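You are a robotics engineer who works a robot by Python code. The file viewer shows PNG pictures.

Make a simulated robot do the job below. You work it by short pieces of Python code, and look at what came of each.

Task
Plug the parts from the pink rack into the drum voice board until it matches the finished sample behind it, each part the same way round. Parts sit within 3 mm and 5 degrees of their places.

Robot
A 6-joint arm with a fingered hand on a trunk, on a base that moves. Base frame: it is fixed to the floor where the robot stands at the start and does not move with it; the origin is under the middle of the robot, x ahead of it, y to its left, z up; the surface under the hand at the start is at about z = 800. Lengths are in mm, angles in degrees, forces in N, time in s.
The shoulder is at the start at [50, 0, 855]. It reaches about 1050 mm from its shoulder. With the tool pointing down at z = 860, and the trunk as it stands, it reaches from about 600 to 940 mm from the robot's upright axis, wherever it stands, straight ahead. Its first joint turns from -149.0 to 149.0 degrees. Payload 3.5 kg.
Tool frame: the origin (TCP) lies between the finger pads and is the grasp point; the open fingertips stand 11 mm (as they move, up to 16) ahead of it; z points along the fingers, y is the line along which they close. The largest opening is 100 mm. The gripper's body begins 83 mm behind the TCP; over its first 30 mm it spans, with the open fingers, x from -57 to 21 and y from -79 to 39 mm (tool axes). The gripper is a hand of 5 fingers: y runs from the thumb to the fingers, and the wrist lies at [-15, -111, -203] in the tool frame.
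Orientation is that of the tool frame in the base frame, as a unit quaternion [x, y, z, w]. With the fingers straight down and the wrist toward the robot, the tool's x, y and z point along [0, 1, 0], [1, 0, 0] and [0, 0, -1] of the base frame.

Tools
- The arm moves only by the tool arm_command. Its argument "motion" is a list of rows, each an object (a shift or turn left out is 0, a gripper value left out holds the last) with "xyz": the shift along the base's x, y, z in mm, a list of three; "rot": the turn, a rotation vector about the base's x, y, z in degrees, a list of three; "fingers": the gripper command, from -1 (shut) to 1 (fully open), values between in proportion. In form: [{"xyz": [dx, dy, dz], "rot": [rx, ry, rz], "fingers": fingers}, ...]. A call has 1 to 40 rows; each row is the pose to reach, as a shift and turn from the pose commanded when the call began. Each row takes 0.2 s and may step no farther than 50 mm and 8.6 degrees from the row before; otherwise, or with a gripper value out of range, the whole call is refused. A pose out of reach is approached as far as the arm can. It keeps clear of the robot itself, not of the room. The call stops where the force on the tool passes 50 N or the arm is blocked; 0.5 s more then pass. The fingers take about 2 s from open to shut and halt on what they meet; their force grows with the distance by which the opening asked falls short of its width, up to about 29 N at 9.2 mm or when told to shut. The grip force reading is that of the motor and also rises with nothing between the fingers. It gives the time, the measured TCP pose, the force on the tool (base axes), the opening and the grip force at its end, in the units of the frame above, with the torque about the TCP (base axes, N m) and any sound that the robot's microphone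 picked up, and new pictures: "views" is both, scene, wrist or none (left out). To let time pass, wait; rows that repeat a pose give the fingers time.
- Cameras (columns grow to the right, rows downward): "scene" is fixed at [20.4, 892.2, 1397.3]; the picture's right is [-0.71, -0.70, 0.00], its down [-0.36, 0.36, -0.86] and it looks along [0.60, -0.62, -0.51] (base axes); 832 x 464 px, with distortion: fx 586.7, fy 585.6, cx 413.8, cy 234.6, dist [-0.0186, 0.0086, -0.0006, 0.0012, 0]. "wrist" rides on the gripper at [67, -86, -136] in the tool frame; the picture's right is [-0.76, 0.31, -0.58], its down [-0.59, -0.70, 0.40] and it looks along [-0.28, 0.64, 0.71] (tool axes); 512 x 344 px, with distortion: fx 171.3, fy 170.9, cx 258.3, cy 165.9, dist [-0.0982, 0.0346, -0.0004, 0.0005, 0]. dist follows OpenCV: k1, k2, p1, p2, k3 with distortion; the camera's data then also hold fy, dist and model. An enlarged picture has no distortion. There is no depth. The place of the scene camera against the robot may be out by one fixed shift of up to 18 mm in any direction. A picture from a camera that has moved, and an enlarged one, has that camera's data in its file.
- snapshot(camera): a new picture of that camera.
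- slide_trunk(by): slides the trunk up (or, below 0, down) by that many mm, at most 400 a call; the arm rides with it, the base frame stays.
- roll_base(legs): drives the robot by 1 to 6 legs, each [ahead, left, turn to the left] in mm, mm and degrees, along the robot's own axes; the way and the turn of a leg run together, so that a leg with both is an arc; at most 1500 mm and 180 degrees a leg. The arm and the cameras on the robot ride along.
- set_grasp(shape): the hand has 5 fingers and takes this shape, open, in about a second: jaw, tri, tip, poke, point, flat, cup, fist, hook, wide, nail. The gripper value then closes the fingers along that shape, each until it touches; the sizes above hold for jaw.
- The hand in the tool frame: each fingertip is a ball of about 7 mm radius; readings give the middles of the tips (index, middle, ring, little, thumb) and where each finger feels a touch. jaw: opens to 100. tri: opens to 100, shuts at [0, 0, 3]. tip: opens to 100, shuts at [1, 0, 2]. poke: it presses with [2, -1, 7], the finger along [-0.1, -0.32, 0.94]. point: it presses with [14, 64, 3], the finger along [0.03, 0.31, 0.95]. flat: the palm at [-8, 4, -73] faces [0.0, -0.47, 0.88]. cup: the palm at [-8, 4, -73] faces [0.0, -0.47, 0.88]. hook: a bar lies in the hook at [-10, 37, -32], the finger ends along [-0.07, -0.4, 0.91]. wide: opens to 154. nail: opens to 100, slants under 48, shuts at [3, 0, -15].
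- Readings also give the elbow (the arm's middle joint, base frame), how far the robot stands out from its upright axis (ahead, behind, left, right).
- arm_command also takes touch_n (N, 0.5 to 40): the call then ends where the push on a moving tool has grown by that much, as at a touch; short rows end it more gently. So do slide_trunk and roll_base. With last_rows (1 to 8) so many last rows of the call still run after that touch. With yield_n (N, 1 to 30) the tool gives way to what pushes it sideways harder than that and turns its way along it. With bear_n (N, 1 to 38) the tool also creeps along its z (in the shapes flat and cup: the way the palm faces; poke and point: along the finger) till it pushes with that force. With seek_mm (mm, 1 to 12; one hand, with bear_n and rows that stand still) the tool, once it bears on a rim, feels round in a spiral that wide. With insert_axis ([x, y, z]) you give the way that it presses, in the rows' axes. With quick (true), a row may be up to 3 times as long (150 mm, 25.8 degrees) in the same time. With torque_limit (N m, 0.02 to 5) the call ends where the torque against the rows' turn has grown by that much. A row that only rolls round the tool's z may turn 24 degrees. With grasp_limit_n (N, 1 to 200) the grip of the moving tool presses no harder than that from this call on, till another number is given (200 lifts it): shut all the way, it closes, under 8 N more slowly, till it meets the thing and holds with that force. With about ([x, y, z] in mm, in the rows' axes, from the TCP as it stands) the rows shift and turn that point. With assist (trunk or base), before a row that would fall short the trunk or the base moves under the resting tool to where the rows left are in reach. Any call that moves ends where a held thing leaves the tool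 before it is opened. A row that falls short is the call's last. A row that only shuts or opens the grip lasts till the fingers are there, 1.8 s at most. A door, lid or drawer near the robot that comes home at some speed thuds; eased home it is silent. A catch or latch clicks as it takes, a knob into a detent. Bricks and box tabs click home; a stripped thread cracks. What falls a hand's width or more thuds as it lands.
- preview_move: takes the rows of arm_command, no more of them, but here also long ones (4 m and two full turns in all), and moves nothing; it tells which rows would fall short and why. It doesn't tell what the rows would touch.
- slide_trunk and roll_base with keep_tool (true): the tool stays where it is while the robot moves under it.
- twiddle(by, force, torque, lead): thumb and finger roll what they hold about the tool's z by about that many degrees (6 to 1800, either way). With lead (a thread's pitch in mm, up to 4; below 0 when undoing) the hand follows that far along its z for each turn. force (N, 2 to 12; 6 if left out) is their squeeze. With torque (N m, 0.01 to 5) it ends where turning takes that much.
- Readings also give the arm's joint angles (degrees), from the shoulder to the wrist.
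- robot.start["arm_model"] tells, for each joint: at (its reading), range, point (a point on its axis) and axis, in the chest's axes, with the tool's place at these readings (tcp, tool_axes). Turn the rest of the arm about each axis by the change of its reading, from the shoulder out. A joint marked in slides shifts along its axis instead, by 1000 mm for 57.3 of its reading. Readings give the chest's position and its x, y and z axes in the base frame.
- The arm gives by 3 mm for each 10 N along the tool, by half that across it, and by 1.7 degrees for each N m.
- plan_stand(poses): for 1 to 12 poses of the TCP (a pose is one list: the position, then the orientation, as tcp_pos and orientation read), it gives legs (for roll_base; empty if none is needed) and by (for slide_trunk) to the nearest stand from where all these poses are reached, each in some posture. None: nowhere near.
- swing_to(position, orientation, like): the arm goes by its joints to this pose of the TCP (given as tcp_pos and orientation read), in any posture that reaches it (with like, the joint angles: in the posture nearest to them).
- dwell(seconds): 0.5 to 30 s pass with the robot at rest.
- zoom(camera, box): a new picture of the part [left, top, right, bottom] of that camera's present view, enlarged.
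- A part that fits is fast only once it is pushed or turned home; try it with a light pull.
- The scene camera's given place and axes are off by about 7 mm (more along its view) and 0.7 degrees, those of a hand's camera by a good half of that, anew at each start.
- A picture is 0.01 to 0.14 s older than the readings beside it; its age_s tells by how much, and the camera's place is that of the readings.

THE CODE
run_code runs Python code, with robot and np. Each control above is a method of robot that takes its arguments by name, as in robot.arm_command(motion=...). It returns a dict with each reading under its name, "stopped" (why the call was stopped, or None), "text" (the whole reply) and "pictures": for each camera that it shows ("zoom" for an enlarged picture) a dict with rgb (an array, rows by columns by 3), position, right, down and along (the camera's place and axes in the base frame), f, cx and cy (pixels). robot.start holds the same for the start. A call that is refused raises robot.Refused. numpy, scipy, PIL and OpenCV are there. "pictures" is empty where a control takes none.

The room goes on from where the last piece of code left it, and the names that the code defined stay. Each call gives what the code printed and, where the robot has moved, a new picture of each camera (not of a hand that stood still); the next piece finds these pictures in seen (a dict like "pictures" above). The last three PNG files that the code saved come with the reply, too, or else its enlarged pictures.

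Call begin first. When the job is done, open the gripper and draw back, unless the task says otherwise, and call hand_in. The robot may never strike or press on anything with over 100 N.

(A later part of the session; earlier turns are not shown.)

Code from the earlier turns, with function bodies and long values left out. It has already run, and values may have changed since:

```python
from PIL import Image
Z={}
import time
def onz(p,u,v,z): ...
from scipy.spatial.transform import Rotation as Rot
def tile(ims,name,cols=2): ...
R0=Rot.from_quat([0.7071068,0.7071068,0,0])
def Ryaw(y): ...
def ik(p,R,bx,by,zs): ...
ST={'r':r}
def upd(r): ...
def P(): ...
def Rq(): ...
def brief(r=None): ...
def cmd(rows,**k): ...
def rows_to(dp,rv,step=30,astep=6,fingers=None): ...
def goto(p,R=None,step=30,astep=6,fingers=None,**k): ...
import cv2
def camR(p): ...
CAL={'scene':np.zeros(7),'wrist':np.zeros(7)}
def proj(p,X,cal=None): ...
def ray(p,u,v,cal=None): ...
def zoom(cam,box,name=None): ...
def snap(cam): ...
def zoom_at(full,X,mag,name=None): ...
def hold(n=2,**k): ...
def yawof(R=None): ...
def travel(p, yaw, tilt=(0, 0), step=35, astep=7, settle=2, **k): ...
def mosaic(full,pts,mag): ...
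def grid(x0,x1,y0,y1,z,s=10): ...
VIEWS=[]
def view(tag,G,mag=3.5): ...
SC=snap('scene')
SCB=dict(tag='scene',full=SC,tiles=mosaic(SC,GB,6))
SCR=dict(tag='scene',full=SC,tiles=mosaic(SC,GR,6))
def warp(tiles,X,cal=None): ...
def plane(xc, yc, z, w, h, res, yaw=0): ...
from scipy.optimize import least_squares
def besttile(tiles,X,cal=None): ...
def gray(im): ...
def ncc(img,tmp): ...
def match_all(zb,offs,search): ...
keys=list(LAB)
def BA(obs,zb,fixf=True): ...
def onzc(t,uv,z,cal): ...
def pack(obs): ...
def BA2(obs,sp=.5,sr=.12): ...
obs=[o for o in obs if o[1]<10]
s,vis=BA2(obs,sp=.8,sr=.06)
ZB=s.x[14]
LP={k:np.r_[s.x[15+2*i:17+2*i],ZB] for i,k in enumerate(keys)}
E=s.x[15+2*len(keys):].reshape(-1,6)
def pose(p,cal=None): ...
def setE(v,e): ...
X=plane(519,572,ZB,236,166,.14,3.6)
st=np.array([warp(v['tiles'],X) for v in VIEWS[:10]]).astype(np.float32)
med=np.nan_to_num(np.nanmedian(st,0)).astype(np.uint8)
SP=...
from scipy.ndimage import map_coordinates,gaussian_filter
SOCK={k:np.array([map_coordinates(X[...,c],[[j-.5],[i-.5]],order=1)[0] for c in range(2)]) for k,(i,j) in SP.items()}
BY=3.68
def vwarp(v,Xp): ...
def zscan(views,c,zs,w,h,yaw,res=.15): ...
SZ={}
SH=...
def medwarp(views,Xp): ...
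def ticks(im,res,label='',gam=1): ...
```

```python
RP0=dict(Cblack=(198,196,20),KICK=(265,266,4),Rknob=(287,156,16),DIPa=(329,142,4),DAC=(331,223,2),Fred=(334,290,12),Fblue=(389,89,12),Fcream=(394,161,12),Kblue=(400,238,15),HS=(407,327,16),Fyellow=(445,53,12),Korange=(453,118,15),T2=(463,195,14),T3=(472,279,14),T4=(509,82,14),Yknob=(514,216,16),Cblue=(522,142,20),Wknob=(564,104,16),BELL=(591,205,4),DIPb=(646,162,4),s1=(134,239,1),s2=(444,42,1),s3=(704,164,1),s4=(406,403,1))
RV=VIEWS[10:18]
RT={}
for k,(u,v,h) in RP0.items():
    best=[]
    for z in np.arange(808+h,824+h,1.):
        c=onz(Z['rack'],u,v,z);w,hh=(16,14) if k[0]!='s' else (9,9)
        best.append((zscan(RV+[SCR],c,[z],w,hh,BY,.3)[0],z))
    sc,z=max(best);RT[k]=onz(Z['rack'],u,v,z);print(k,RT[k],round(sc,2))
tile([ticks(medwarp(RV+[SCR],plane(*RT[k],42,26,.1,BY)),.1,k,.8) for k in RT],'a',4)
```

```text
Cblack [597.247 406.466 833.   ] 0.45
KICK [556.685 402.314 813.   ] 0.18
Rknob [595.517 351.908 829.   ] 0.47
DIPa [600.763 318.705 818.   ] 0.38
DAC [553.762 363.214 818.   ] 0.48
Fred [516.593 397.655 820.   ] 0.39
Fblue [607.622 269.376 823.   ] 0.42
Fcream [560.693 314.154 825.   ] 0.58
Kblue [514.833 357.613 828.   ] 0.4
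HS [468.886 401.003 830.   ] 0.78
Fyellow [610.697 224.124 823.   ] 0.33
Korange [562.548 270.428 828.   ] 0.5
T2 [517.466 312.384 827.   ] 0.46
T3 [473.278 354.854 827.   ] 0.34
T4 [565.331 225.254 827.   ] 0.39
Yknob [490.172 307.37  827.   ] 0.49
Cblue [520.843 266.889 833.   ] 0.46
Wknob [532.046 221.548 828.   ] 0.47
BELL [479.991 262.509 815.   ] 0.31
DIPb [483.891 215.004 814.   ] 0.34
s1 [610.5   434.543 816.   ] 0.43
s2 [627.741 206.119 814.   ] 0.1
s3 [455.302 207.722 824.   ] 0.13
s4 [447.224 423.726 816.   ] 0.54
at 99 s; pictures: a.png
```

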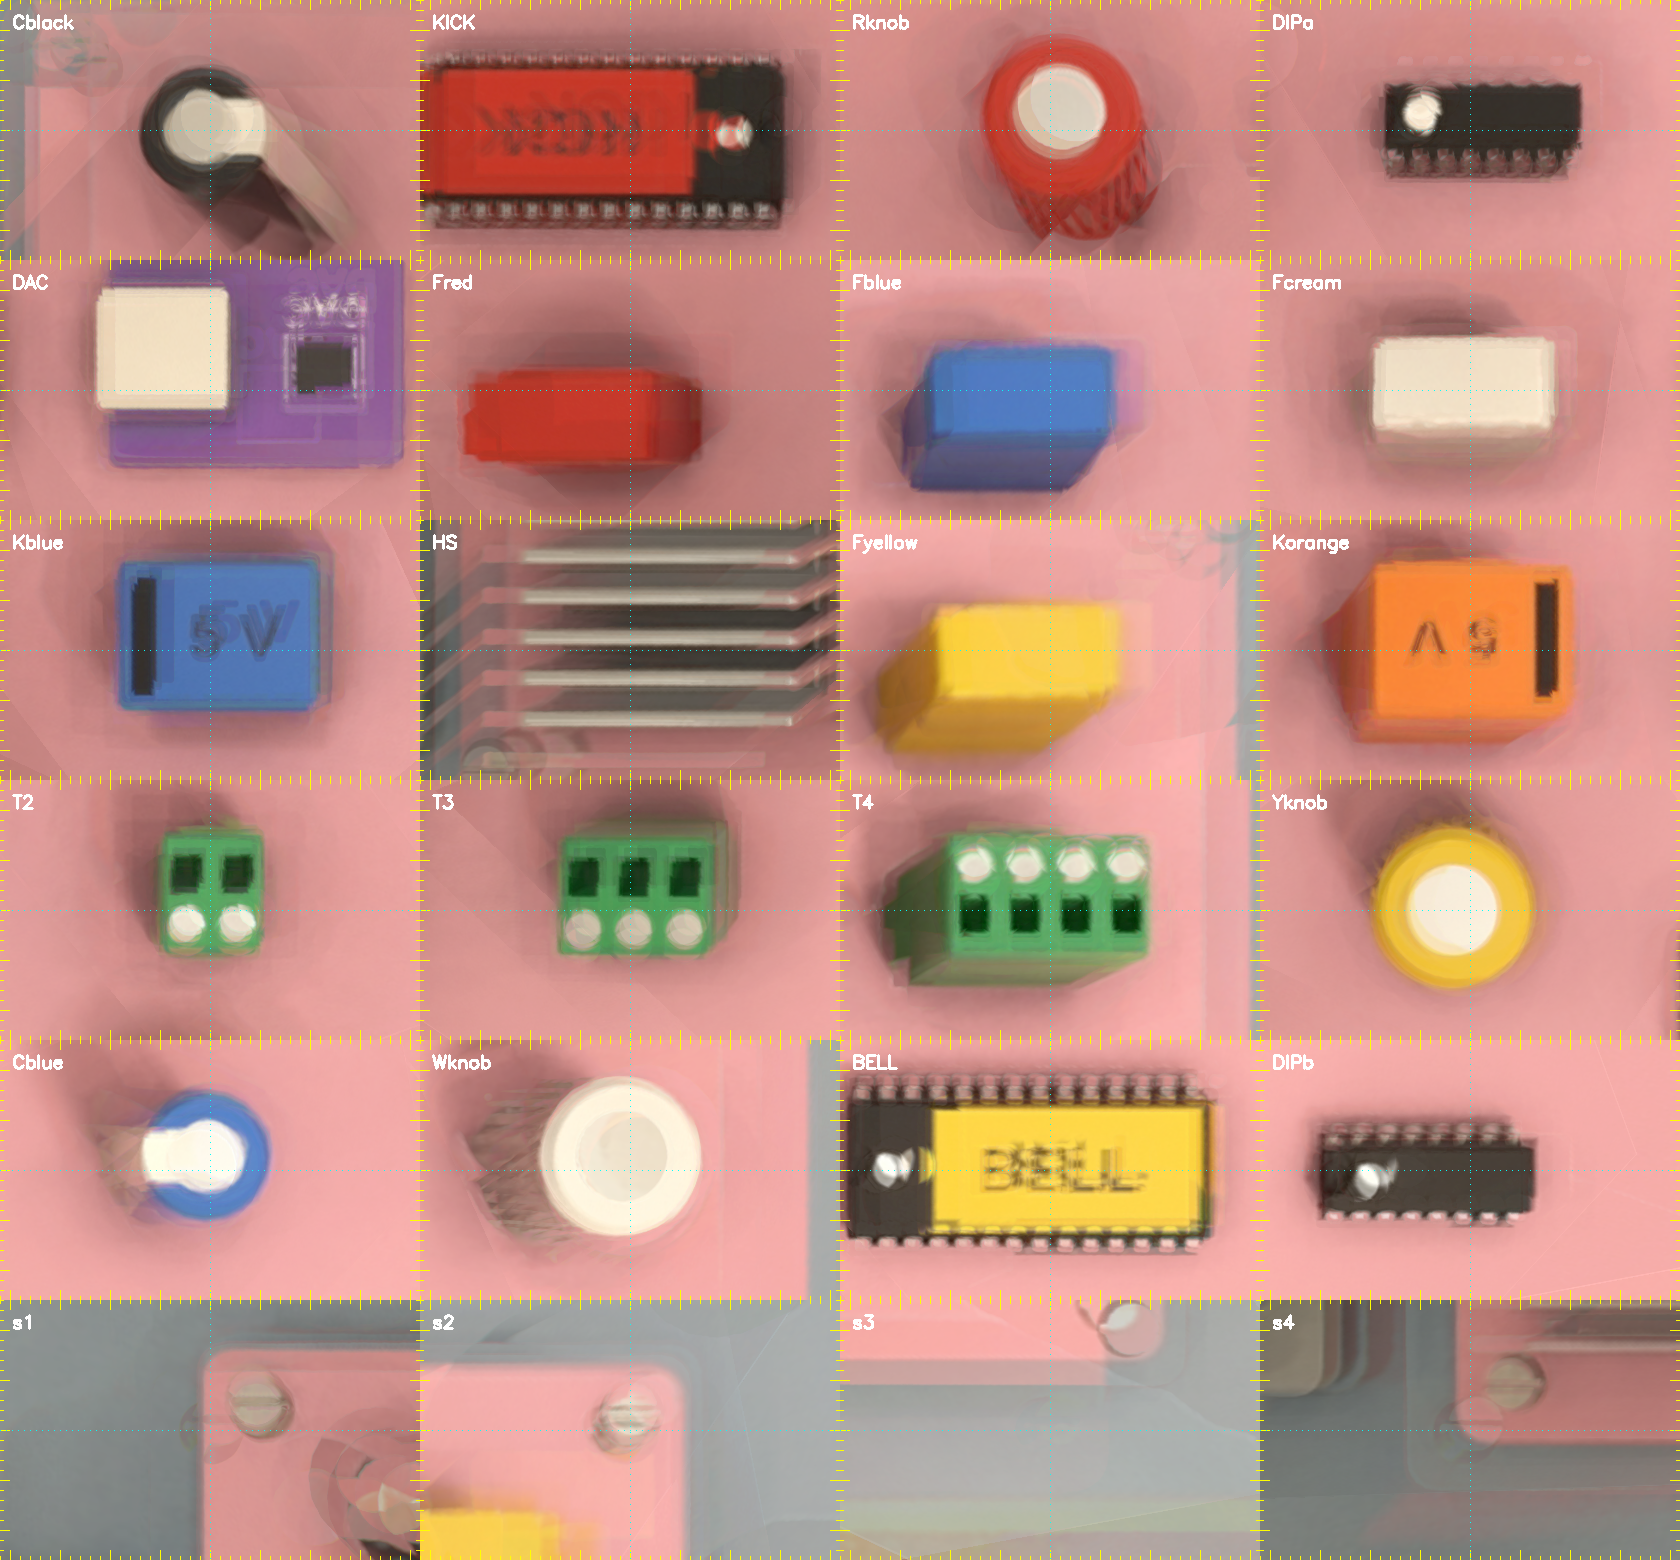

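```python
def uvw(a,b,yaw=None):
    # a: to the right along the board (-y), b: up the board (+x)
    y=np.radians(BY if yaw is None else yaw);return np.array([b*np.cos(y)+a*np.sin(y),b*np.sin(y)-a*np.cos(y),0])
PS=dict(Cblack=(9,9,833),Cblue=(9,9,833),Rknob=(11,11,828),Yknob=(11,11,828),Wknob=(11,11,828),KICK=(28,10,817),BELL=(28,10,817),DIPa=(14,5,817),DIPb=(14,5,817),Kblue=(17,12,828),Korange=(17,12,828),T2=(8,10,827),T3=(13,10,827),T4=(18,10,827))
RA={};RX={}
for k,(w,h,z) in PS.items():
    c=onz(Z['rack'],*RP0[k][:2],z);t,_=besttile(SCR['tiles'],c);RA[k]=(t,proj(t,c));RX[k]=c
def nccc(img,tmp):
    return ncc(img.astype(np.float32),tmp.astype(np.float32))
def findpatch(tiles,tmp,c,w,h,search,res,yaw=None,chan=None,margin=15):
    yaw=BY if yaw is None else yaw
    tt,m=besttile(tiles,c)
    if tt is None or m<margin: return None
    n=int(round(search/res))
    img=warp([tt],plane(*c,(tmp.shape[1]+2*n)*res,(tmp.shape[0]+2*n)*res,res,yaw))
    if chan is not None: img=img[...,chan]
    sc,di,dj=nccc(img,tmp);Xm=c+uvw(di*res,-dj*res,yaw)
    return sc,tt,proj(tt,Xm),Xm
def rackBA(views,search):
    ob=[];ks=list(PS)
    for k,(w,h,_) in PS.items():
        tmp=warp([RA[k][0]],plane(*RX[k],w,h,.15,BY))
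        for vi,v in enumerate(views):
            m=findpatch(v['tiles'],tmp,RX[k],w,h,search,.15)
            if m and m[0]>.6: ob.append((k,vi,m[1],m[2],m[0]))
    O,Rr,N=pack(ob);VI=np.array([o[1] for o in ob]);KI=np.array([ks.index(o[0]) for o in ob]);TP=np.array([v['p'] for v in views])
    d=CAL['wrist'];o0=O+Rr@d[:3];d0=np.einsum('nij,nj->ni',Rr,np.c_[N/(1+d[6]),np.ones(len(N))]@Rot.from_rotvec(d[3:6],degrees=True).as_matrix().T)
    sr=[ray(RA[k][0],*RA[k][1]) for k in ks];so=np.array([a for a,b in sr]);sd=np.array([b for a,b in sr])
    def f(x):
        z=x[:len(ks)];E=x[len(ks):].reshape(-1,6);pts=so+sd*((z-so[:,2])/sd[:,2])[:,None]
        Q=Rot.from_rotvec(E[VI,3:],degrees=True);o=Q.apply(o0-TP[VI])+TP[VI]+E[VI,:3];dd=Q.apply(d0)
        a=(o+dd*((z[KI]-o[:,2])/dd[:,2])[:,None])[:,:2]-pts[KI,:2]
        return np.r_[a.ravel()/.1,(E/np.array([.7]*3+[.06]*3)).ravel()]
    x0=np.r_[[RX[k][2] for k in ks],np.zeros(6*len(views))]
    s=least_squares(f,x0,loss='soft_l1',f_scale=2,x_scale='jac')
    for k,z in zip(ks,s.x): RX[k]=onz(RA[k][0],*RA[k][1],z)
    for v,e in zip(views,s.x[len(ks):].reshape(-1,6)): setE(v,e)
    print(len(ob),np.median(abs(s.fun[:2*len(ob)]))*.1)
rackBA(RV,4);rackBA(RV,2)
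for v in RV: print(v['p'],v['e'])
for k in RX: print(k,RX[k])
for k in RX: RT[k]=RX[k].copy()
for k,z0,z1 in [('Fred',820,830),('Fblue',820,830),('Fcream',820,830),('Fyellow',820,830),('HS',826,834),('DAC',812,818),('s1',811,817),('s2',811,817),('s3',811,817),('s4',811,817)]:
    best=[]
    for z in np.arange(z0,z1,.25):
        c=onz(Z['rack'],*RP0[k][:2],z);w,hh=(21,11) if k[0]=='F' else (7,7) if k[0]=='s' else (28,18)
        if k=='DAC': c=c+uvw(8,4);w,hh=10,12
        best.append((zscan(RV+[SCR],c,[z],w,hh,BY,.2)[0],z))
    sc,z=max(best);RT[k]=onz(Z['rack'],*RP0[k][:2],z);print(k,RT[k],round(sc,2))
tile([ticks(medwarp(RV+[SCR],plane(*RT[k],42,26,.1,BY)),.1,k,.8) for k in RT],'a',4)
```

```text
94 0.025340554888003908
94 0.024530772057403283
[501.6 280.8 891.5] [-1.477  0.787 -0.046  0.005  0.032 -0.081]
[517.9 220.9 890.8] [-1.548 -0.891  1.034 -0.029  0.028 -0.045]
[601.7 251.1 888.7] [-0.407 -1.299  0.626 -0.024  0.055 -0.025]
[619.2 329.1 889.5] [-0.74  -0.055  1.22  -0.068  0.024  0.025]
[577.9 228.9 892.7] [-0.121 -1.449  0.297 -0.05   0.022  0.064]
[622.  360.5 887.1] [-0.268 -1.466  1.518 -0.01   0.009  0.03 ]
[598.6 399.7 891.2] [ 0.563 -1.864  1.128 -0.03   0.012 -0.04 ]
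[600.2 328.9 891.1] [-0.605 -1.922 -0.603 -0.096  0.009 -0.018]
Cblack [597.714 406.078 832.544]
Cblue [521.086 266.588 832.726]
Rknob [596.863 350.659 827.672]
Yknob [489.504 308.196 827.812]
Wknob [532.402 221.083 827.604]
KICK [553.822 404.896 816.121]
BELL [478.952 263.926 816.32 ]
DIPa [602.693 316.817 816.075]
DIPb [482.084 217.637 816.28 ]
Kblue [516.048 356.312 826.6  ]
Korange [563.797 269.006 826.689]
T2 [518.589 311.084 825.71 ]
T3 [474.372 353.565 825.618]
T4 [566.505 223.826 825.772]
Fred [512.945 401.249 824.25 ] 0.47
Fblue [605.575 271.53  825.   ] 0.64
Fcream [560.457 314.405 825.25 ] 0.91
Fyellow [608.124 227.016 825.5  ] 0.7
HS [471.645 398.011 826.5  ] 0.88
DAC [558.365 358.698 813.   ] 0.9
s1 [614.311 431.635 812.25 ] 0.69
s2 [629.305 204.363 812.5  ] 0.62
s3 [464.374 193.466 812.   ] 0.16
s4 [449.601 421.144 812.75 ] 0.53
at 99 s; pictures: a.png
```

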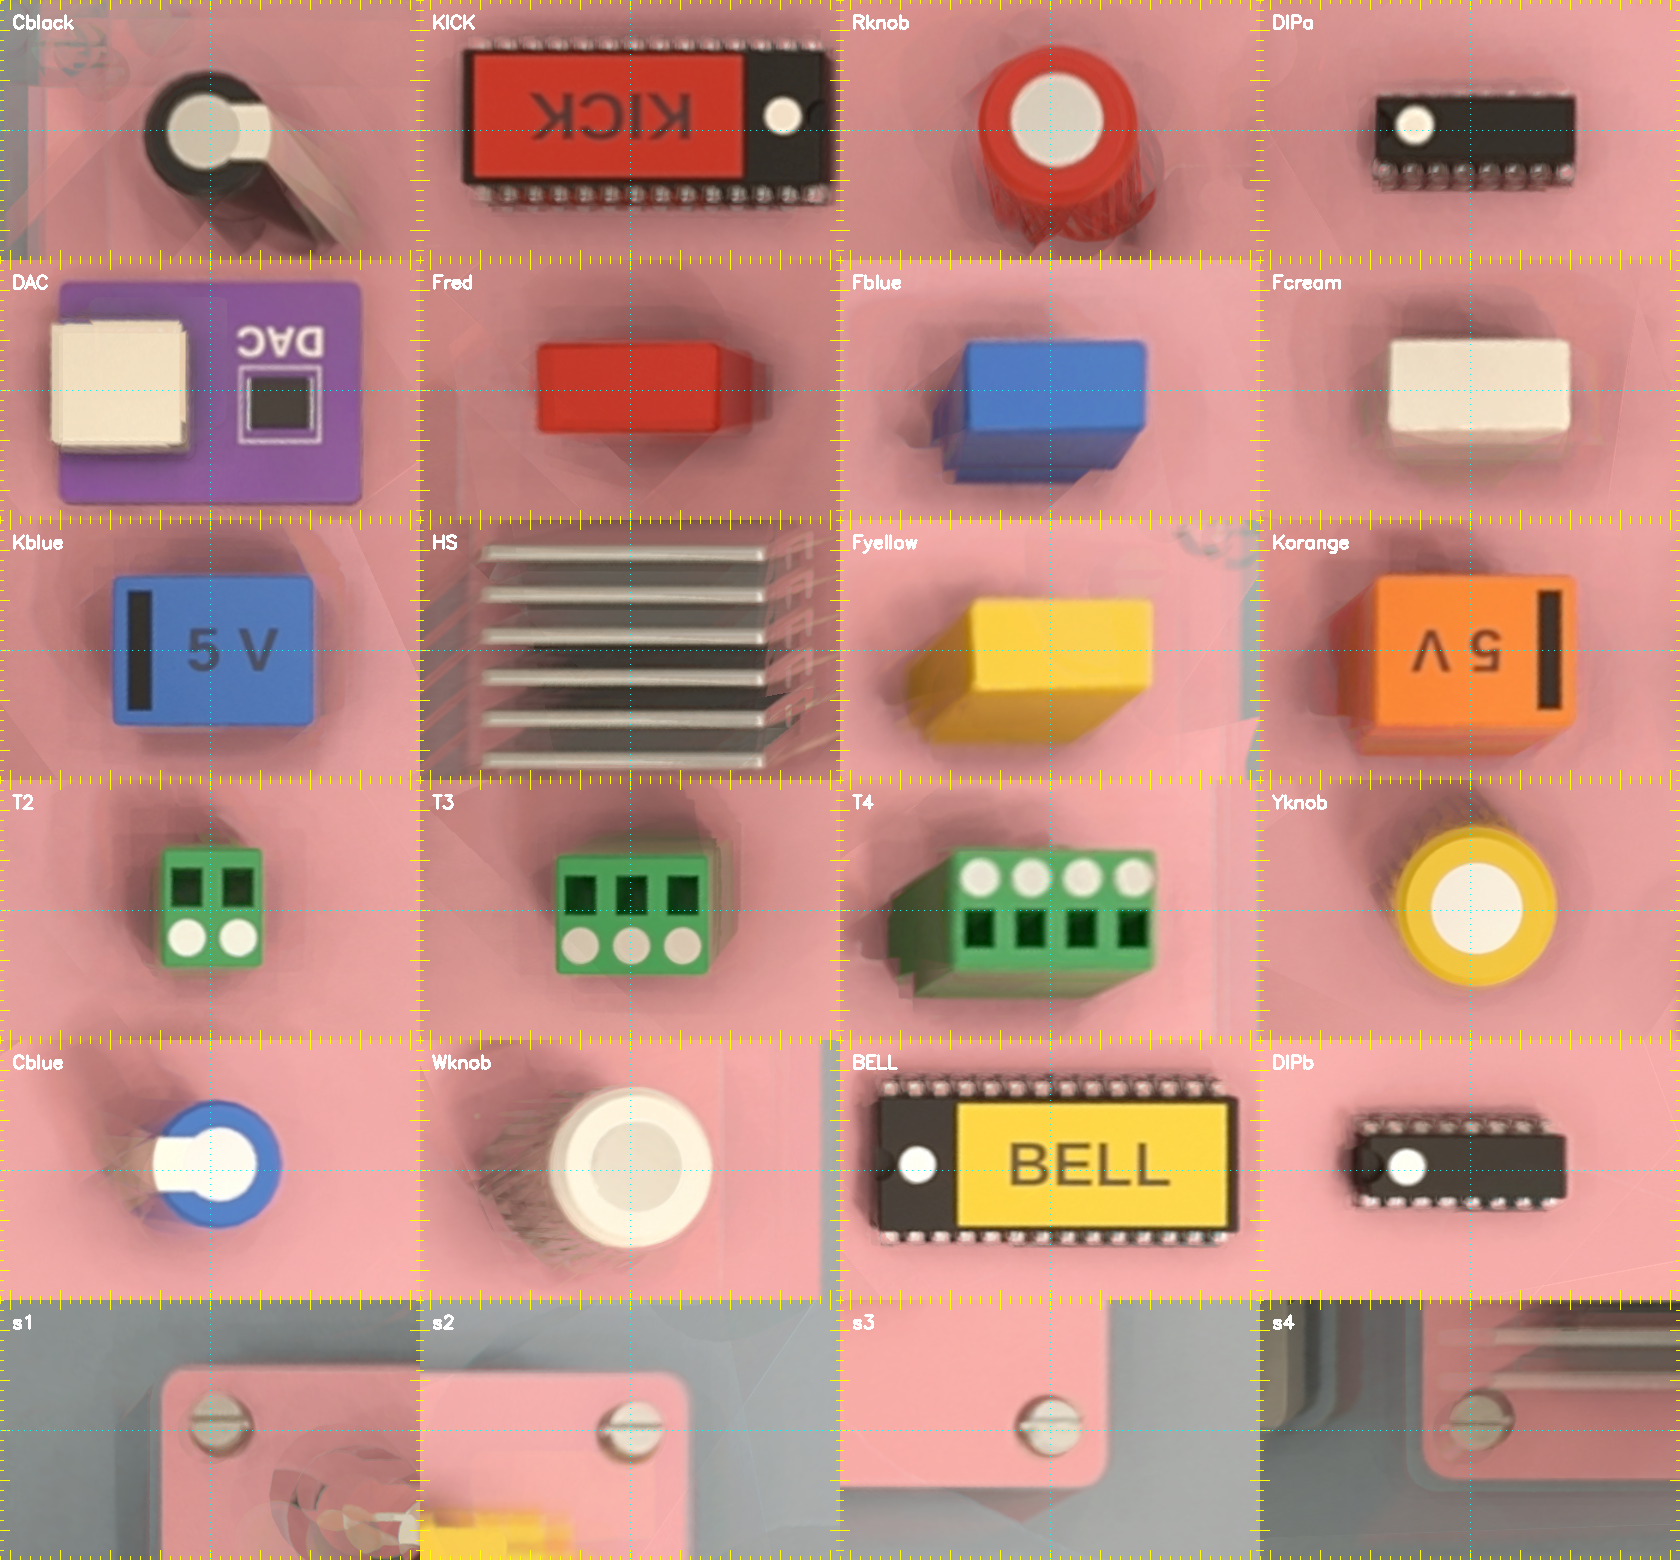

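```python
OFF=dict(Cblack=(-.6,-.1),KICK=(1.3,1.4),Rknob=(.7,1.1),DIPa=(.65,.6),DAC=(.05,-.3),Fred=(0,.2),Fblue=(.55,.4),Fcream=(.95,.5),Kblue=(.35,0),HS=(-.6,-.8),Fyellow=(1.25,.6),Korange=(.55,0),T2=(.2,.2),T3=(.2,-.5),T4=(.5,0),Yknob=(.7,.2),Cblue=(.9,.6),Wknob=(.6,.4),BELL=(.9,.5),DIPb=(-.3,.3))
PART={k:RT[k]+uvw(*o) for k,o in OFF.items()}
for k,p in PART.items():
    d=p-PART['Fcream'];print(k,p,round(d@uvw(1,0),1),round(d@uvw(0,1),1))
print(brief(travel((470,440,1240),44)))
ims=[]
def toolplane(full,c,ax,ay,w,h,res):
    a=(np.arange(int(w/res))+.5)*res-w/2;b=(np.arange(int(h/res))+.5)*res-h/2
    A,B=np.meshgrid(a,b);return c+A[...,None]*ax+B[...,None]*ay
for sh in ['tip','tri','nail']:
    upd(robot.set_grasp(shape=sh))
    for f in (-.7,-.35):
        cmd([{'fingers':f}]*2);hold(5)
        R=Rq();c=P()+R.apply([0,0,-15]);z=zoom_at(SC,c,4)
        ims.append(ticks(warp([z],toolplane(SC,c,R.apply([0,-1,0]),R.apply([0,0,1]),100,70,.18)),.18,sh,.6));print(sh,ST['r']['gripper_width'],ST['r']['fingertips'])
tile([ims[i] for i in (0,2,4,1,3,5)],'a',3)
```

```text
Cblack [597.576 406.67  832.544] -90.6 42.5
KICK [555.302 403.689 816.121] -90.4 0.1
Rknob [598.005 350.031 827.672] -34.1 39.3
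DIPa [603.333 316.207 816.075] 0.0 42.4
DAC [558.069 358.629 813.   ] -45.2 -0.0
Fred [513.145 401.262 824.25 ] -90.7 -42.1
Fblue [606.009 271.007 825.   ] 45.3 42.2
Fcream [561.017 313.489 825.25 ] 0.0 0.0
Kblue [516.07  355.963 826.6  ] -45.3 -42.1
HS [470.808 398.558 826.5  ] -90.7 -84.6
Fyellow [608.803 225.807 825.5  ] 90.6 42.1
Korange [563.833 268.457 826.689] 45.1 -0.1
T2 [518.801 310.897 825.71 ] -0.1 -42.3
T3 [473.886 353.333 825.618] -45.4 -84.4
T4 [566.537 223.327 825.772] 90.3 -0.3
Yknob [489.748 307.51  827.812] 1.4 -71.5
Cblue [521.743 265.728 832.726] 45.1 -42.3
Wknob [532.839 220.51  827.604] 91.0 -34.1
BELL [479.509 263.06  816.32 ] 45.1 -84.6
DIPb [482.364 217.955 816.28 ] 90.3 -84.6
t=102.4 p=[470.5, 440.7, 1241.7] rpy=[-0.28, 0.38, 44.2] F=[-0.4, -0.7, -1.1] w=14.3 gf=0.1 stop=None
tip 14.4 [[0.6, 14.9, 3.2], [-9.5, -11.9, -31.8], [-23.3, -17.6, -41.3], [-33.6, -15.5, -49.5], [-0.2, -14.2, 2.9]]
tip 27.3 [[-0.5, 22.4, 3.9], [-9.5, -11.9, -31.8], [-23.3, -17.6, -41.3], [-33.6, -15.5, -49.5], [0.0, -23.9, 3.4]]
tri 13.9 [[8.9, 15.7, 3.1], [-7.6, 13.7, 3.9], [-24.9, -16.5, -41.5], [-32.0, -16.1, -49.0], [0.8, -15.9, 3.3]]
tri 28.8 [[8.9, 23.5, 3.3], [-7.9, 23.0, 4.2], [-24.9, -16.5, -41.5], [-32.0, -16.1, -49.0], [-0.3, -24.4, 2.1]]
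nail 15.2 [[3.0, 13.8, -15.3], [-9.2, -11.7, -32.3], [-23.7, -16.4, -41.2], [-32.0, -16.1, -49.0], [2.2, -16.7, -14.7]]
nail 32.1 [[1.8, 23.3, -14.7], [-9.2, -11.7, -32.3], [-23.7, -16.4, -41.2], [-32.0, -16.1, -49.0], [3.0, -24.0, -14.9]]
at 127 s; pictures: scene, wrist, a.png
```

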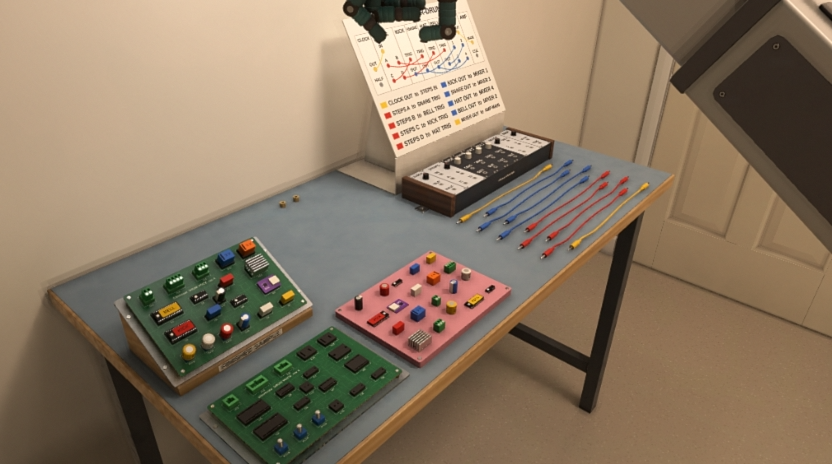

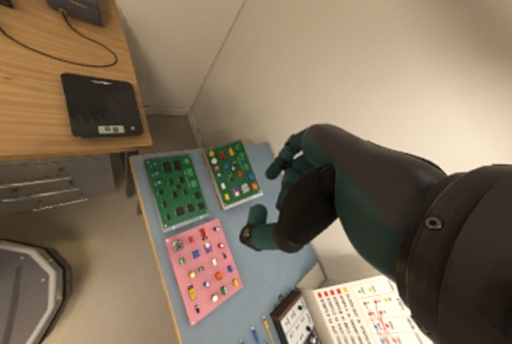

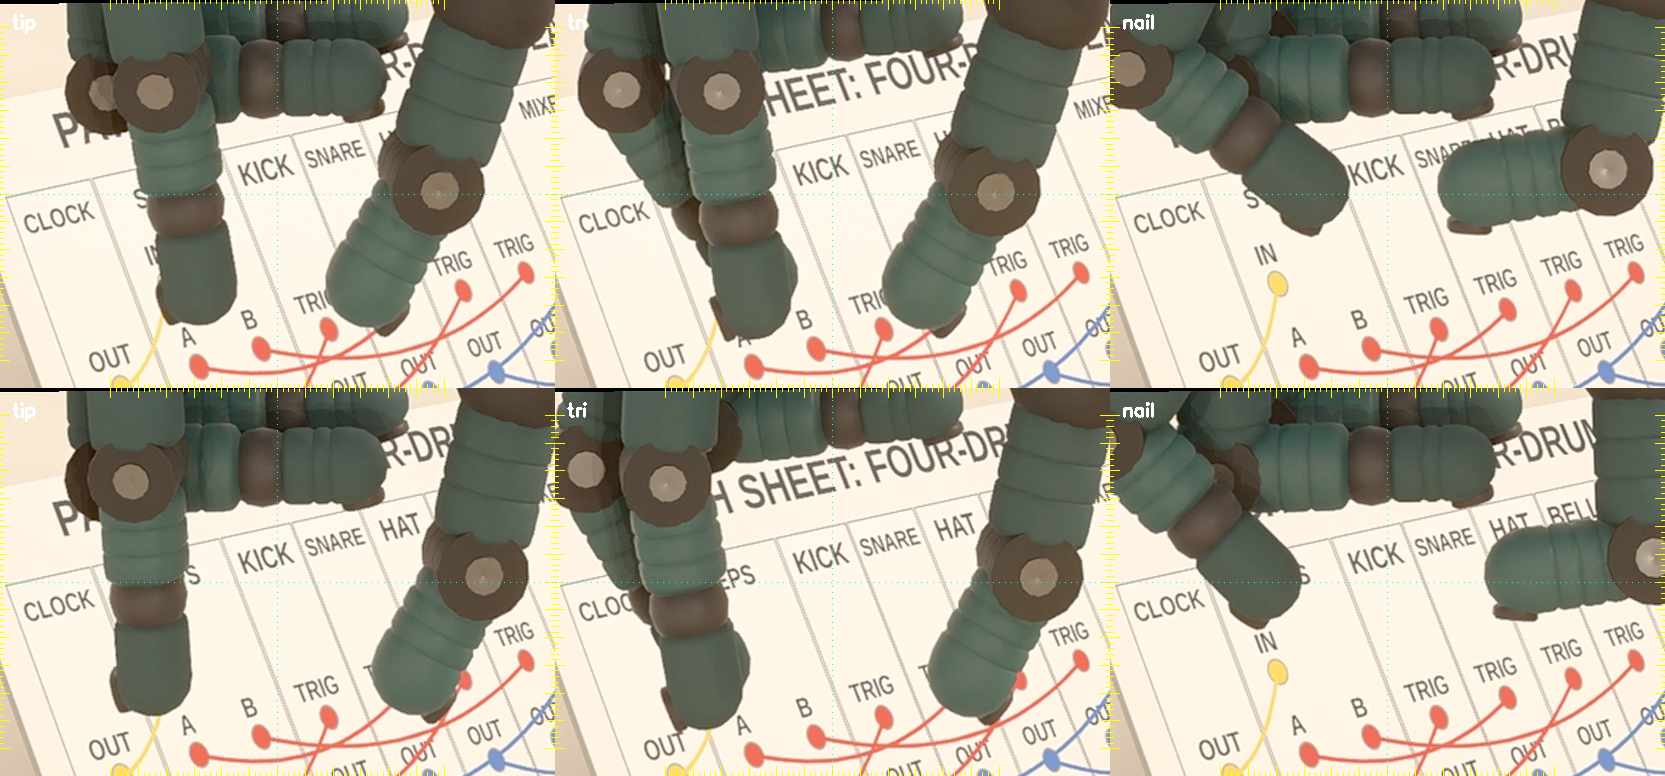

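```python
FEAT={}
for k,p in LP.items():
    FEAT['L'+k]=dict(X=p,tmp=medwarp(VIEWS[:10]+[SCB],plane(*p,9,4.5,.15,BY))[...,0],chan=0,thr=.8,grp='board')
for k,(w,h,_) in PS.items():
    FEAT[k]=dict(X=RX[k],tmp=medwarp(RV+[SCR],plane(*RX[k],w,h,.15,BY)),chan=None,thr=.75,grp='rack')
for k in ['s1','s2','s3','s4']:
    FEAT[k]=dict(X=RT[k],tmp=medwarp(RV+[SCR],plane(*RT[k],9,9,.15,BY)),chan=None,thr=.7,grp='rack')
for k in ['Fred','Fblue','Fcream','Fyellow']: pass
GONE=set()
def hidden(uv):
    u,v=uv;return u>292 or (u>238 and 125<v<255)
def locate(grp,extra=None,nmax=4,search=3.5,verbose=False):
    """true pose error of the wrist camera from mapped features"""
    W=snap('wrist');tp=P();o,R,_=pose(W);cand=[]
    for k,f in FEAT.items():
        if k in GONE or (grp and f['grp']!=grp): continue
        c=(f['X']-o)@R
        if c[2]<20 or np.hypot(c[0],c[1])>1.35*c[2] or np.linalg.norm(c)>330: continue
        uv=proj(W,f['X'])
        if 12<uv[0]<500 and 12<uv[1]<332 and not hidden(uv): cand.append((k,uv))
    w,h=512/3.5,344/3.5;tiles=list(extra or []);left=list(cand)
    while left and len(tiles)<nmax+len(extra or []):
        U=np.array([u for _,u in left]);best=None
        for cu in np.arange(w/2,512-w/2+1,10):
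            for cv in np.arange(h/2,344-h/2+1,8):
                m=(abs(U[:,0]-cu)<w*.4)&(abs(U[:,1]-cv)<h*.37)
                if m.any():
                    sc=m.sum()-np.hypot(*(U[m].mean(0)-[cu,cv]))*.002
                    if best is None or sc>best[0]: best=(sc,cu,cv,m)
        if best is None: break
        _,cu,cv,m=best;tiles.append(zoom('wrist',[cu-w/2,cv-h/2,cu+w/2,cv+h/2]));left=[l for l,x in zip(left,m) if not x]
    v=dict(full=W,tiles=tiles,p=tp,R=Rq());e=np.zeros(6);setE(v,e)
    for it,srch in enumerate([search,1.5]):
        ob=[]
        for k,_ in cand:
            f=FEAT[k];m=findpatch(tiles,f['tmp'],f['X'],0,0,srch,.15,chan=f['chan'])
            if m and m[0]>f['thr']-(.08 if it==0 else 0): ob.append((k,0,m[1],m[2],m[0]))
        if not ob: v['n']=0;v['true']=tp;v['rms']=9;return v
        O,Rr,N=pack(ob);d=CAL['wrist'];o0=O+Rr@d[:3]
        d0=np.einsum('nij,nj->ni',Rr,np.c_[N/(1+d[6]),np.ones(len(N))]@Rot.from_rotvec(d[3:6],degrees=True).as_matrix().T)
        pts=np.array([FEAT[o[0]]['X'] for o in ob])
        def f_(x):
            Q=Rot.from_rotvec(x[3:],degrees=True);o=Q.apply(o0-tp)+tp+x[:3];dd=Q.apply(d0)
            a=(o+dd*((pts[:,2]-o[:,2])/dd[:,2])[:,None])[:,:2]-pts[:,:2]
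            return np.r_[a.ravel()/.06,x/np.array([1.5]*3+[.06]*3)]
        s=least_squares(f_,e,loss='soft_l1',f_scale=2);e=s.x;setE(v,e)
    v['n']=len(ob);v['true']=tp+e[:3];v['rms']=np.median(abs(s.fun[:2*len(ob)]))*.06
    v['Rt']=Rot.from_matrix(pose(W)[1]@RCT.T)
    if verbose: print([(o[0],round(o[4],2)) for o in ob])
    return v
# camera axes in the tool frame, averaged over the views
RCT=Rot.from_matrix(np.array([v['R'].as_matrix().T@camR(v['full'])@Rot.from_rotvec(CAL['wrist'][3:6],degrees=True).as_matrix() for v in VIEWS])).mean().as_matrix()
def rpy(R): return (R*R0.inv()).as_euler('xyz',degrees=True)
upd(robot.set_grasp(shape='tip'));cmd([{'fingers':-.55}]*2)
travel((560,520,900),BY);travel((*SOCK['K10'],850),BY);hold(2)
t0=time.time();v=locate('board');print(time.time()-t0,v['n'],v['rms'],v['true'],v['e'])
for d in [(.5,0,0),(.5,0,0),(-.5,0,0),(-.5,0,0),(0,.5,0),(0,.5,0),(0,-.5,0),(0,-.5,0),(0,0,-3),(0,0,-3),(0,0,3),(0,0,3)]:
    p0=P();t=v['true'];cmd([{'xyz':list(d)}]*3);v=locate('board',nmax=3)
    print(d,'read',P()-p0,'true',v['true']-t,'e',v['e'][:3],rpy(v['Rt']),v['n'],round(v['rms'],3))
```

```text
2.8634166717529297 19 0.013614163015290615 [567.516 529.3   848.939] [-1.784 -0.6   -1.261 -0.024  0.024 -0.07 ]
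(0.5, 0, 0) read [0. 0. 0.] true [ 0.013 -0.001 -0.004] e [-1.771 -0.601 -1.265] [ 0.051 -0.09   3.563] 18 0.013
(0.5, 0, 0) read [0. 0. 0.] true [ 0.024 -0.002  0.003] e [-1.748 -0.603 -1.262] [ 0.054 -0.09   3.562] 18 0.013
(-0.5, 0, 0) read [-1.7 -1.3 -1.6] true [-0.043  0.26  -1.327] e [-0.09   0.956 -0.99 ] [ 0.048 -0.094  3.569] 16 0.011
(-0.5, 0, 0) read [0.7 1.7 1.1] true [-1.621  0.018  2.512] e [-2.412 -0.726  0.422] [ 0.053 -0.153  3.568] 18 0.02
(0, 0.5, 0) read [0. 0. 0.] true [-0.069 -0.056 -0.085] e [-2.48  -0.782  0.338] [ 0.059 -0.158  3.567] 18 0.019
(0, 0.5, 0) read [-1.8  0.4 -0.6] true [-0.042  1.601 -2.14 ] e [-0.722  0.419 -1.203] [ 0.038 -0.101  3.575] 17 0.008
(0, -0.5, 0) read [0. 0. 0.] true [-0.084 -0.012  0.018] e [-0.806  0.407 -1.185] [ 0.043 -0.102  3.574] 17 0.008
(0, -0.5, 0) read [0.1 0.  0. ] true [ 0.127 -0.014 -0.001] e [-0.779  0.393 -1.186] [ 0.042 -0.102  3.574] 17 0.009
(0, 0, -3) read [ 2.7 -0.8 -2.5] true [ 3.136 -1.886 -1.008] e [-0.343 -0.694  0.306] [ 0.054 -0.057  3.55 ] 17 0.01
(0, 0, -3) read [-1.  -0.5 -2.8] true [-1.268 -0.26  -3.393] e [-0.611 -0.454 -0.287] [ 0.054 -0.147  3.565] 17 0.009
(0, 0, 3) read [0.  0.8 3. ] true [-0.203  1.696  3.235] e [-0.814  0.442 -0.052] [ 0.042 -0.11   3.563] 17 0.007
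(0, 0, 3) read [-1.  -1.   1.5] true [-0.745 -1.906  1.133] e [-0.559 -0.463 -0.419] [ 0.06  -0.092  3.569] 17 0.01
at 142 s; pictures: scene, wrist, 329_zoom.png, 330_zoom.png, 331_zoom.png
```

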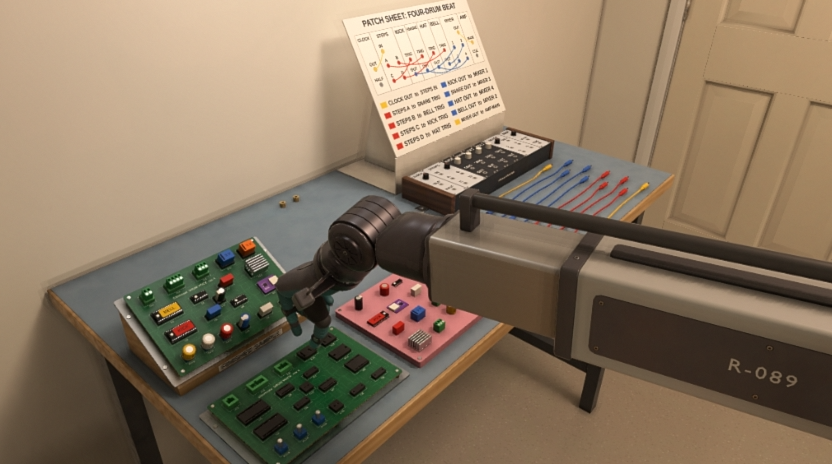

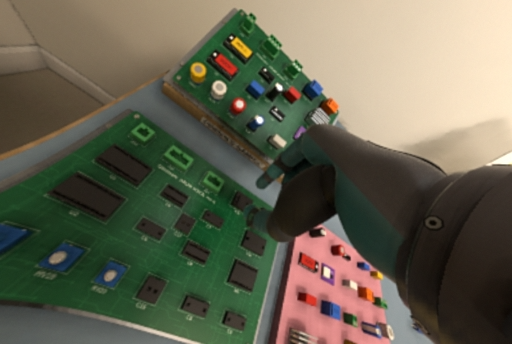

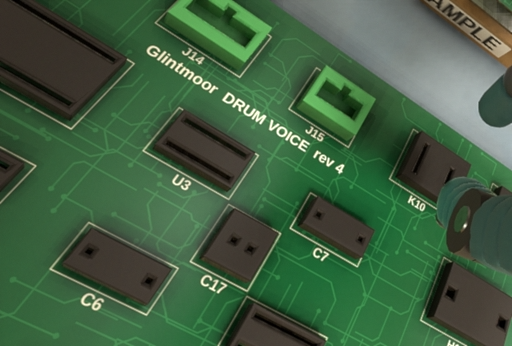

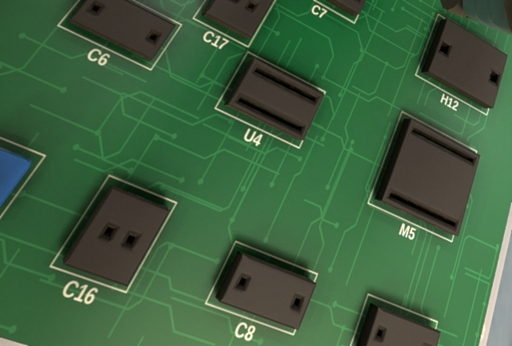

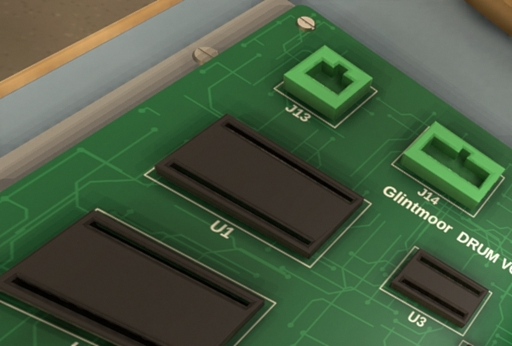

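```python
def blank(): Image.fromarray(np.zeros((8,8,3),np.uint8)).save('z.png')
def test(seq,rep,**k):
    global v
    print('rep',rep,k)
    for d in seq:
        p0=P();t=v['true'];t0=ST['r']['time_s'];r=cmd([{'xyz':list(d)}]*rep,**k);v=locate('board',nmax=2)
        print(d,'dt',round(r['time_s']-t0,1),'read',P()-p0,'true',(v['true']-t).round(2),rpy(v['Rt']).round(2),r['joint angles'],r['chest position'])
test([(0,0,0)]*2+[(.5,0,0)]*6+[(0,.5,0)]*6,1)
test([(-1,0,0)]*3+[(0,-1,0)]*3+[(0,0,-1)]*4,1,touch_n=10)
test([(1,0,0)]*2+[(0,1,0)]*2+[(0,0,1)]*4,8)
blank()
```

```text
rep 1 {}
(0, 0, 0) dt 0.3 read [0. 0. 0.] true [-0.01  0.09 -0.09] [ 0.06 -0.11  3.57] [-11.2, 85.0, 0.0, 6.7, -6.7, -48.4, 11.2] [-174.8, 383.6, 1103.5]
(0, 0, 0) dt 0.3 read [0. 0. 0.] true [ 0.   -0.01  0.  ] [ 0.06 -0.12  3.57] [-11.2, 85.0, 0.0, 6.7, -6.7, -48.4, 11.2] [-174.8, 383.6, 1103.5]
(0.5, 0, 0) dt 0.3 read [0.  0.1 0.1] true [-0.01  0.02  0.1 ] [ 0.06 -0.12  3.57] [-11.2, 85.0, 0.0, 6.7, -6.7, -48.4, 11.2] [-174.8, 383.6, 1103.5]
(0.5, 0, 0) dt 0.7 read [1.4 0.3 0.3] true [0.5  1.04 0.59] [ 0.03 -0.08  3.56] [-11.2, 85.1, 0.0, 6.8, -6.6, -48.5, 11.2] [-174.8, 383.6, 1103.5]
(0.5, 0, 0) dt 0.6 read [ 1.1 -1.  -0.5] true [ 2.57 -2.32 -1.  ] [ 0.07 -0.1   3.56] [-11.2, 85.1, 0.0, 6.8, -6.6, -48.6, 11.1] [-174.8, 383.6, 1103.5]
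(0.5, 0, 0) dt 0.2 read [0.2 0.1 0. ] true [0.07 0.16 0.02] [ 0.06 -0.12  3.57] [-11.2, 85.1, 0.0, 6.8, -6.6, -48.5, 11.1] [-174.8, 383.6, 1103.5]
(0.5, 0, 0) dt 0.4 read [1.3 1.1 1.4] true [1.19 2.24 2.39] [ 0.01 -0.01  3.56] [-11.2, 85.1, 0.0, 6.9, -6.6, -48.6, 11.2] [-174.8, 383.6, 1103.5]
(0.5, 0, 0) dt 0.3 read [-0.1  0.   0.1] true [-0.05  0.    0.04] [ 0.01 -0.02  3.55] [-11.2, 85.1, 0.0, 6.9, -6.6, -48.6, 11.2] [-174.8, 383.6, 1103.5]
(0, 0.5, 0) dt 0.3 read [ 0.   0.  -0.1] true [-0.02 -0.02 -0.12] [ 0.02 -0.03  3.55] [-11.2, 85.1, 0.0, 6.9, -6.6, -48.5, 11.2] [-174.8, 383.6, 1103.5]
(0, 0.5, 0) dt 0.7 read [-0.5  1.3  0.2] true [-2.06  0.77  0.02] [-0.01 -0.08  3.56] [-11.3, 85.1, 0.0, 6.9, -6.7, -48.6, 11.3] [-174.8, 383.6, 1103.5]
(0, 0.5, 0) dt 0.2 read [ 0.1 -0.1  0. ] true [ 0.12 -0.19  0.02] [ 0.   -0.09  3.56] [-11.3, 85.1, 0.0, 6.9, -6.7, -48.6, 11.3] [-174.8, 383.6, 1103.5]
(0, 0.5, 0) dt 0.3 read [0. 0. 0.] true [ 0.   -0.01  0.  ] [ 0.01 -0.09  3.56] [-11.3, 85.1, 0.0, 6.9, -6.7, -48.6, 11.3] [-174.8, 383.6, 1103.5]
(0, 0.5, 0) dt 0.7 read [-1.   0.7 -0.3] true [ 0.82  0.8  -1.01] [-0.01 -0.07  3.56] [-11.4, 85.1, 0.0, 6.9, -6.8, -48.6, 11.4] [-174.8, 383.6, 1103.5]
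(0, 0.5, 0) dt 0.3 read [ 0.4 -0.2 -0.1] true [ 0.48 -0.21 -0.19] [ 0.01 -0.07  3.55] [-11.4, 85.1, 0.0, 6.9, -6.7, -48.6, 11.4] [-174.8, 383.6, 1103.5]
rep 1 {'touch_n': 10}
(-1, 0, 0) dt 0.5 read [0.1 1.7 0.2] true [-1.25  1.8   0.78] [ 0.01 -0.07  3.56] [-11.5, 85.1, 0.0, 6.9, -6.8, -48.6, 11.5] [-174.8, 383.6, 1103.5]
(-1, 0, 0) dt 0.4 read [-0.7 -0.8 -0.5] true [-1.    0.22  0.21] [-0.03 -0.06  3.55] [-11.5, 85.1, 0.0, 6.8, -6.9, -48.5, 11.6] [-174.8, 383.6, 1103.5]
(-1, 0, 0) dt 0.5 read [-1.9  0.5  0.5] true [-0.15  0.21 -0.  ] [-0.05 -0.15  3.55] [-11.5, 85.1, 0.0, 6.8, -6.9, -48.5, 11.6] [-174.9, 383.6, 1103.5]
(0, -1, 0) dt 0.6 read [-0.1 -1.5 -1.4] true [-0.69 -1.97 -0.35] [ 0.05 -0.07  3.54] [-11.4, 85.1, 0.0, 6.7, -6.7, -48.5, 11.4] [-174.8, 383.6, 1103.5]
(0, -1, 0) dt 0.5 read [-0.6 -0.6  0.8] true [-0.42 -1.01 -0.26] [ 0.04 -0.08  3.56] [-11.3, 85.2, 0.0, 6.7, -6.7, -48.6, 11.3] [-174.8, 383.6, 1103.5]
(0, -1, 0) dt 0.7 read [ 2.  -0.9 -0.6] true [ 1.03 -0.53 -1.58] [ 0.09 -0.11  3.57] [-11.3, 85.1, 0.0, 6.7, -6.7, -48.5, 11.2] [-174.8, 383.6, 1103.5]
(0, 0, -1) dt 0.5 read [-2.  -0.1 -0.1] true [-1.26 -0.46  0.51] [-0.01 -0.19  3.57] [-11.2, 85.0, 0.0, 6.7, -6.6, -48.4, 11.2] [-174.8, 383.6, 1103.5]
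(0, 0, -1) dt 0.5 read [ 1.2  1.1 -0.8] true [ 0.56  1.99 -1.57] [ 0.05 -0.08  3.57] [-11.3, 85.0, 0.0, 6.7, -6.7, -48.4, 11.3] [-174.8, 383.6, 1103.5]
(0, 0, -1) dt 0.4 read [-0.2 -0.1 -0.3] true [-0.07  0.13  0.36] [ 0.01 -0.11  3.57] [-11.3, 84.9, 0.0, 6.7, -6.7, -48.3, 11.3] [-174.8, 383.6, 1103.5]
(0, 0, -1) dt 0.6 read [ 0.2 -1.8 -3. ] true [ 0.78 -3.23 -3.39] [ 0.05 -0.14  3.57] [-11.2, 84.7, 0.0, 6.7, -6.7, -48.1, 11.3] [-174.8, 383.6, 1103.5]
rep 8 {}
(1, 0, 0) dt 1.7 read [0.7 1.3 0.1] true [0.61 2.6  1.66] [ 0.   -0.06  3.55] [-11.2, 84.7, 0.0, 6.8, -6.7, -48.1, 11.2] [-174.8, 383.6, 1103.5]
(1, 0, 0) dt 1.7 read [0.5 0.2 0. ] true [ 0.51  0.21 -0.05] [ 0.01 -0.06  3.55] [-11.2, 84.7, 0.0, 6.8, -6.7, -48.1, 11.3] [-174.8, 383.6, 1103.5]
(0, 1, 0) dt 1.7 read [ 1.   0.3 -0.8] true [ 0.97 -0.41 -1.63] [-0.02 -0.1   3.55] [-11.3, 84.7, 0.0, 6.9, -6.7, -48.1, 11.3] [-174.8, 383.6, 1103.5]
(0, 1, 0) dt 1.7 read [ 0.8 -0.3  1. ] true [ 1.32 -0.72  1.12] [ 0.01 -0.1   3.56] [-11.4, 84.7, 0.0, 6.9, -6.8, -48.1, 11.4] [-174.8, 383.6, 1103.5]
(0, 0, 1) dt 1.7 read [-2.9  1.2  0.1] true [-3.19  1.35  0.18] [ 0.05 -0.11  3.57] [-11.4, 84.8, 0.0, 6.9, -6.8, -48.2, 11.4] [-174.8, 383.6, 1103.5]
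(0, 0, 1) dt 1.7 read [ 1.  -1.   2.1] true [ 0.4  -0.57  1.79] [ 0.03 -0.13  3.57] [-11.3, 84.8, 0.0, 6.8, -6.7, -48.3, 11.4] [-174.8, 383.6, 1103.5]
(0, 0, 1) dt 1.7 read [0.4 0.3 1. ] true [0.99 0.22 1.38] [ 0.04 -0.05  3.57] [-11.3, 84.9, 0.0, 6.8, -6.7, -48.4, 11.3] [-174.8, 383.6, 1103.5]
(0, 0, 1) dt 1.7 read [0.  0.8 0.6] true [-0.05  0.73  0.22] [-0.04 -0.06  3.55] [-11.3, 85.0, 0.0, 6.9, -6.7, -48.5, 11.3] [-174.8, 383.6, 1103.5]
at 167 s; pictures: scene, wrist, z.png
```

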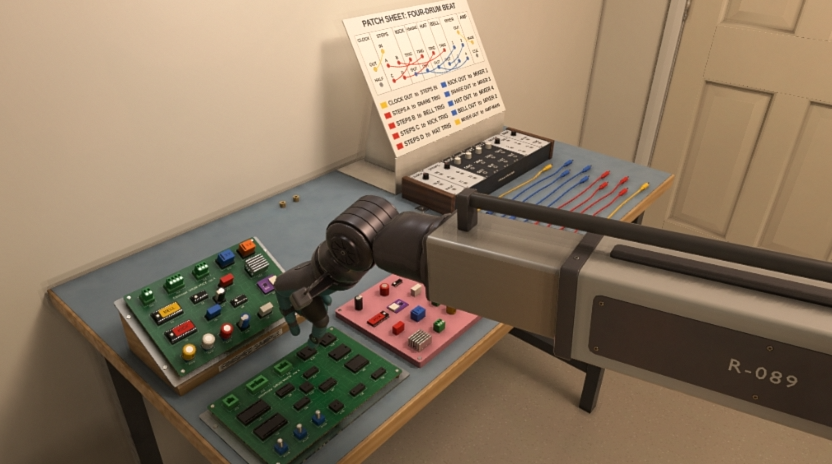

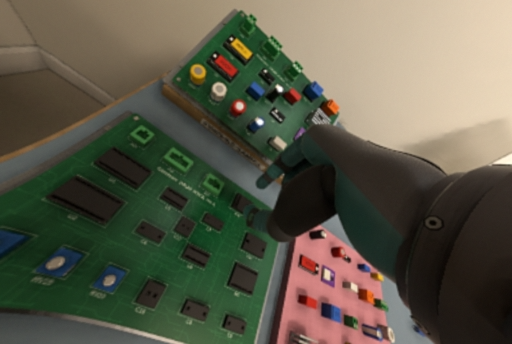

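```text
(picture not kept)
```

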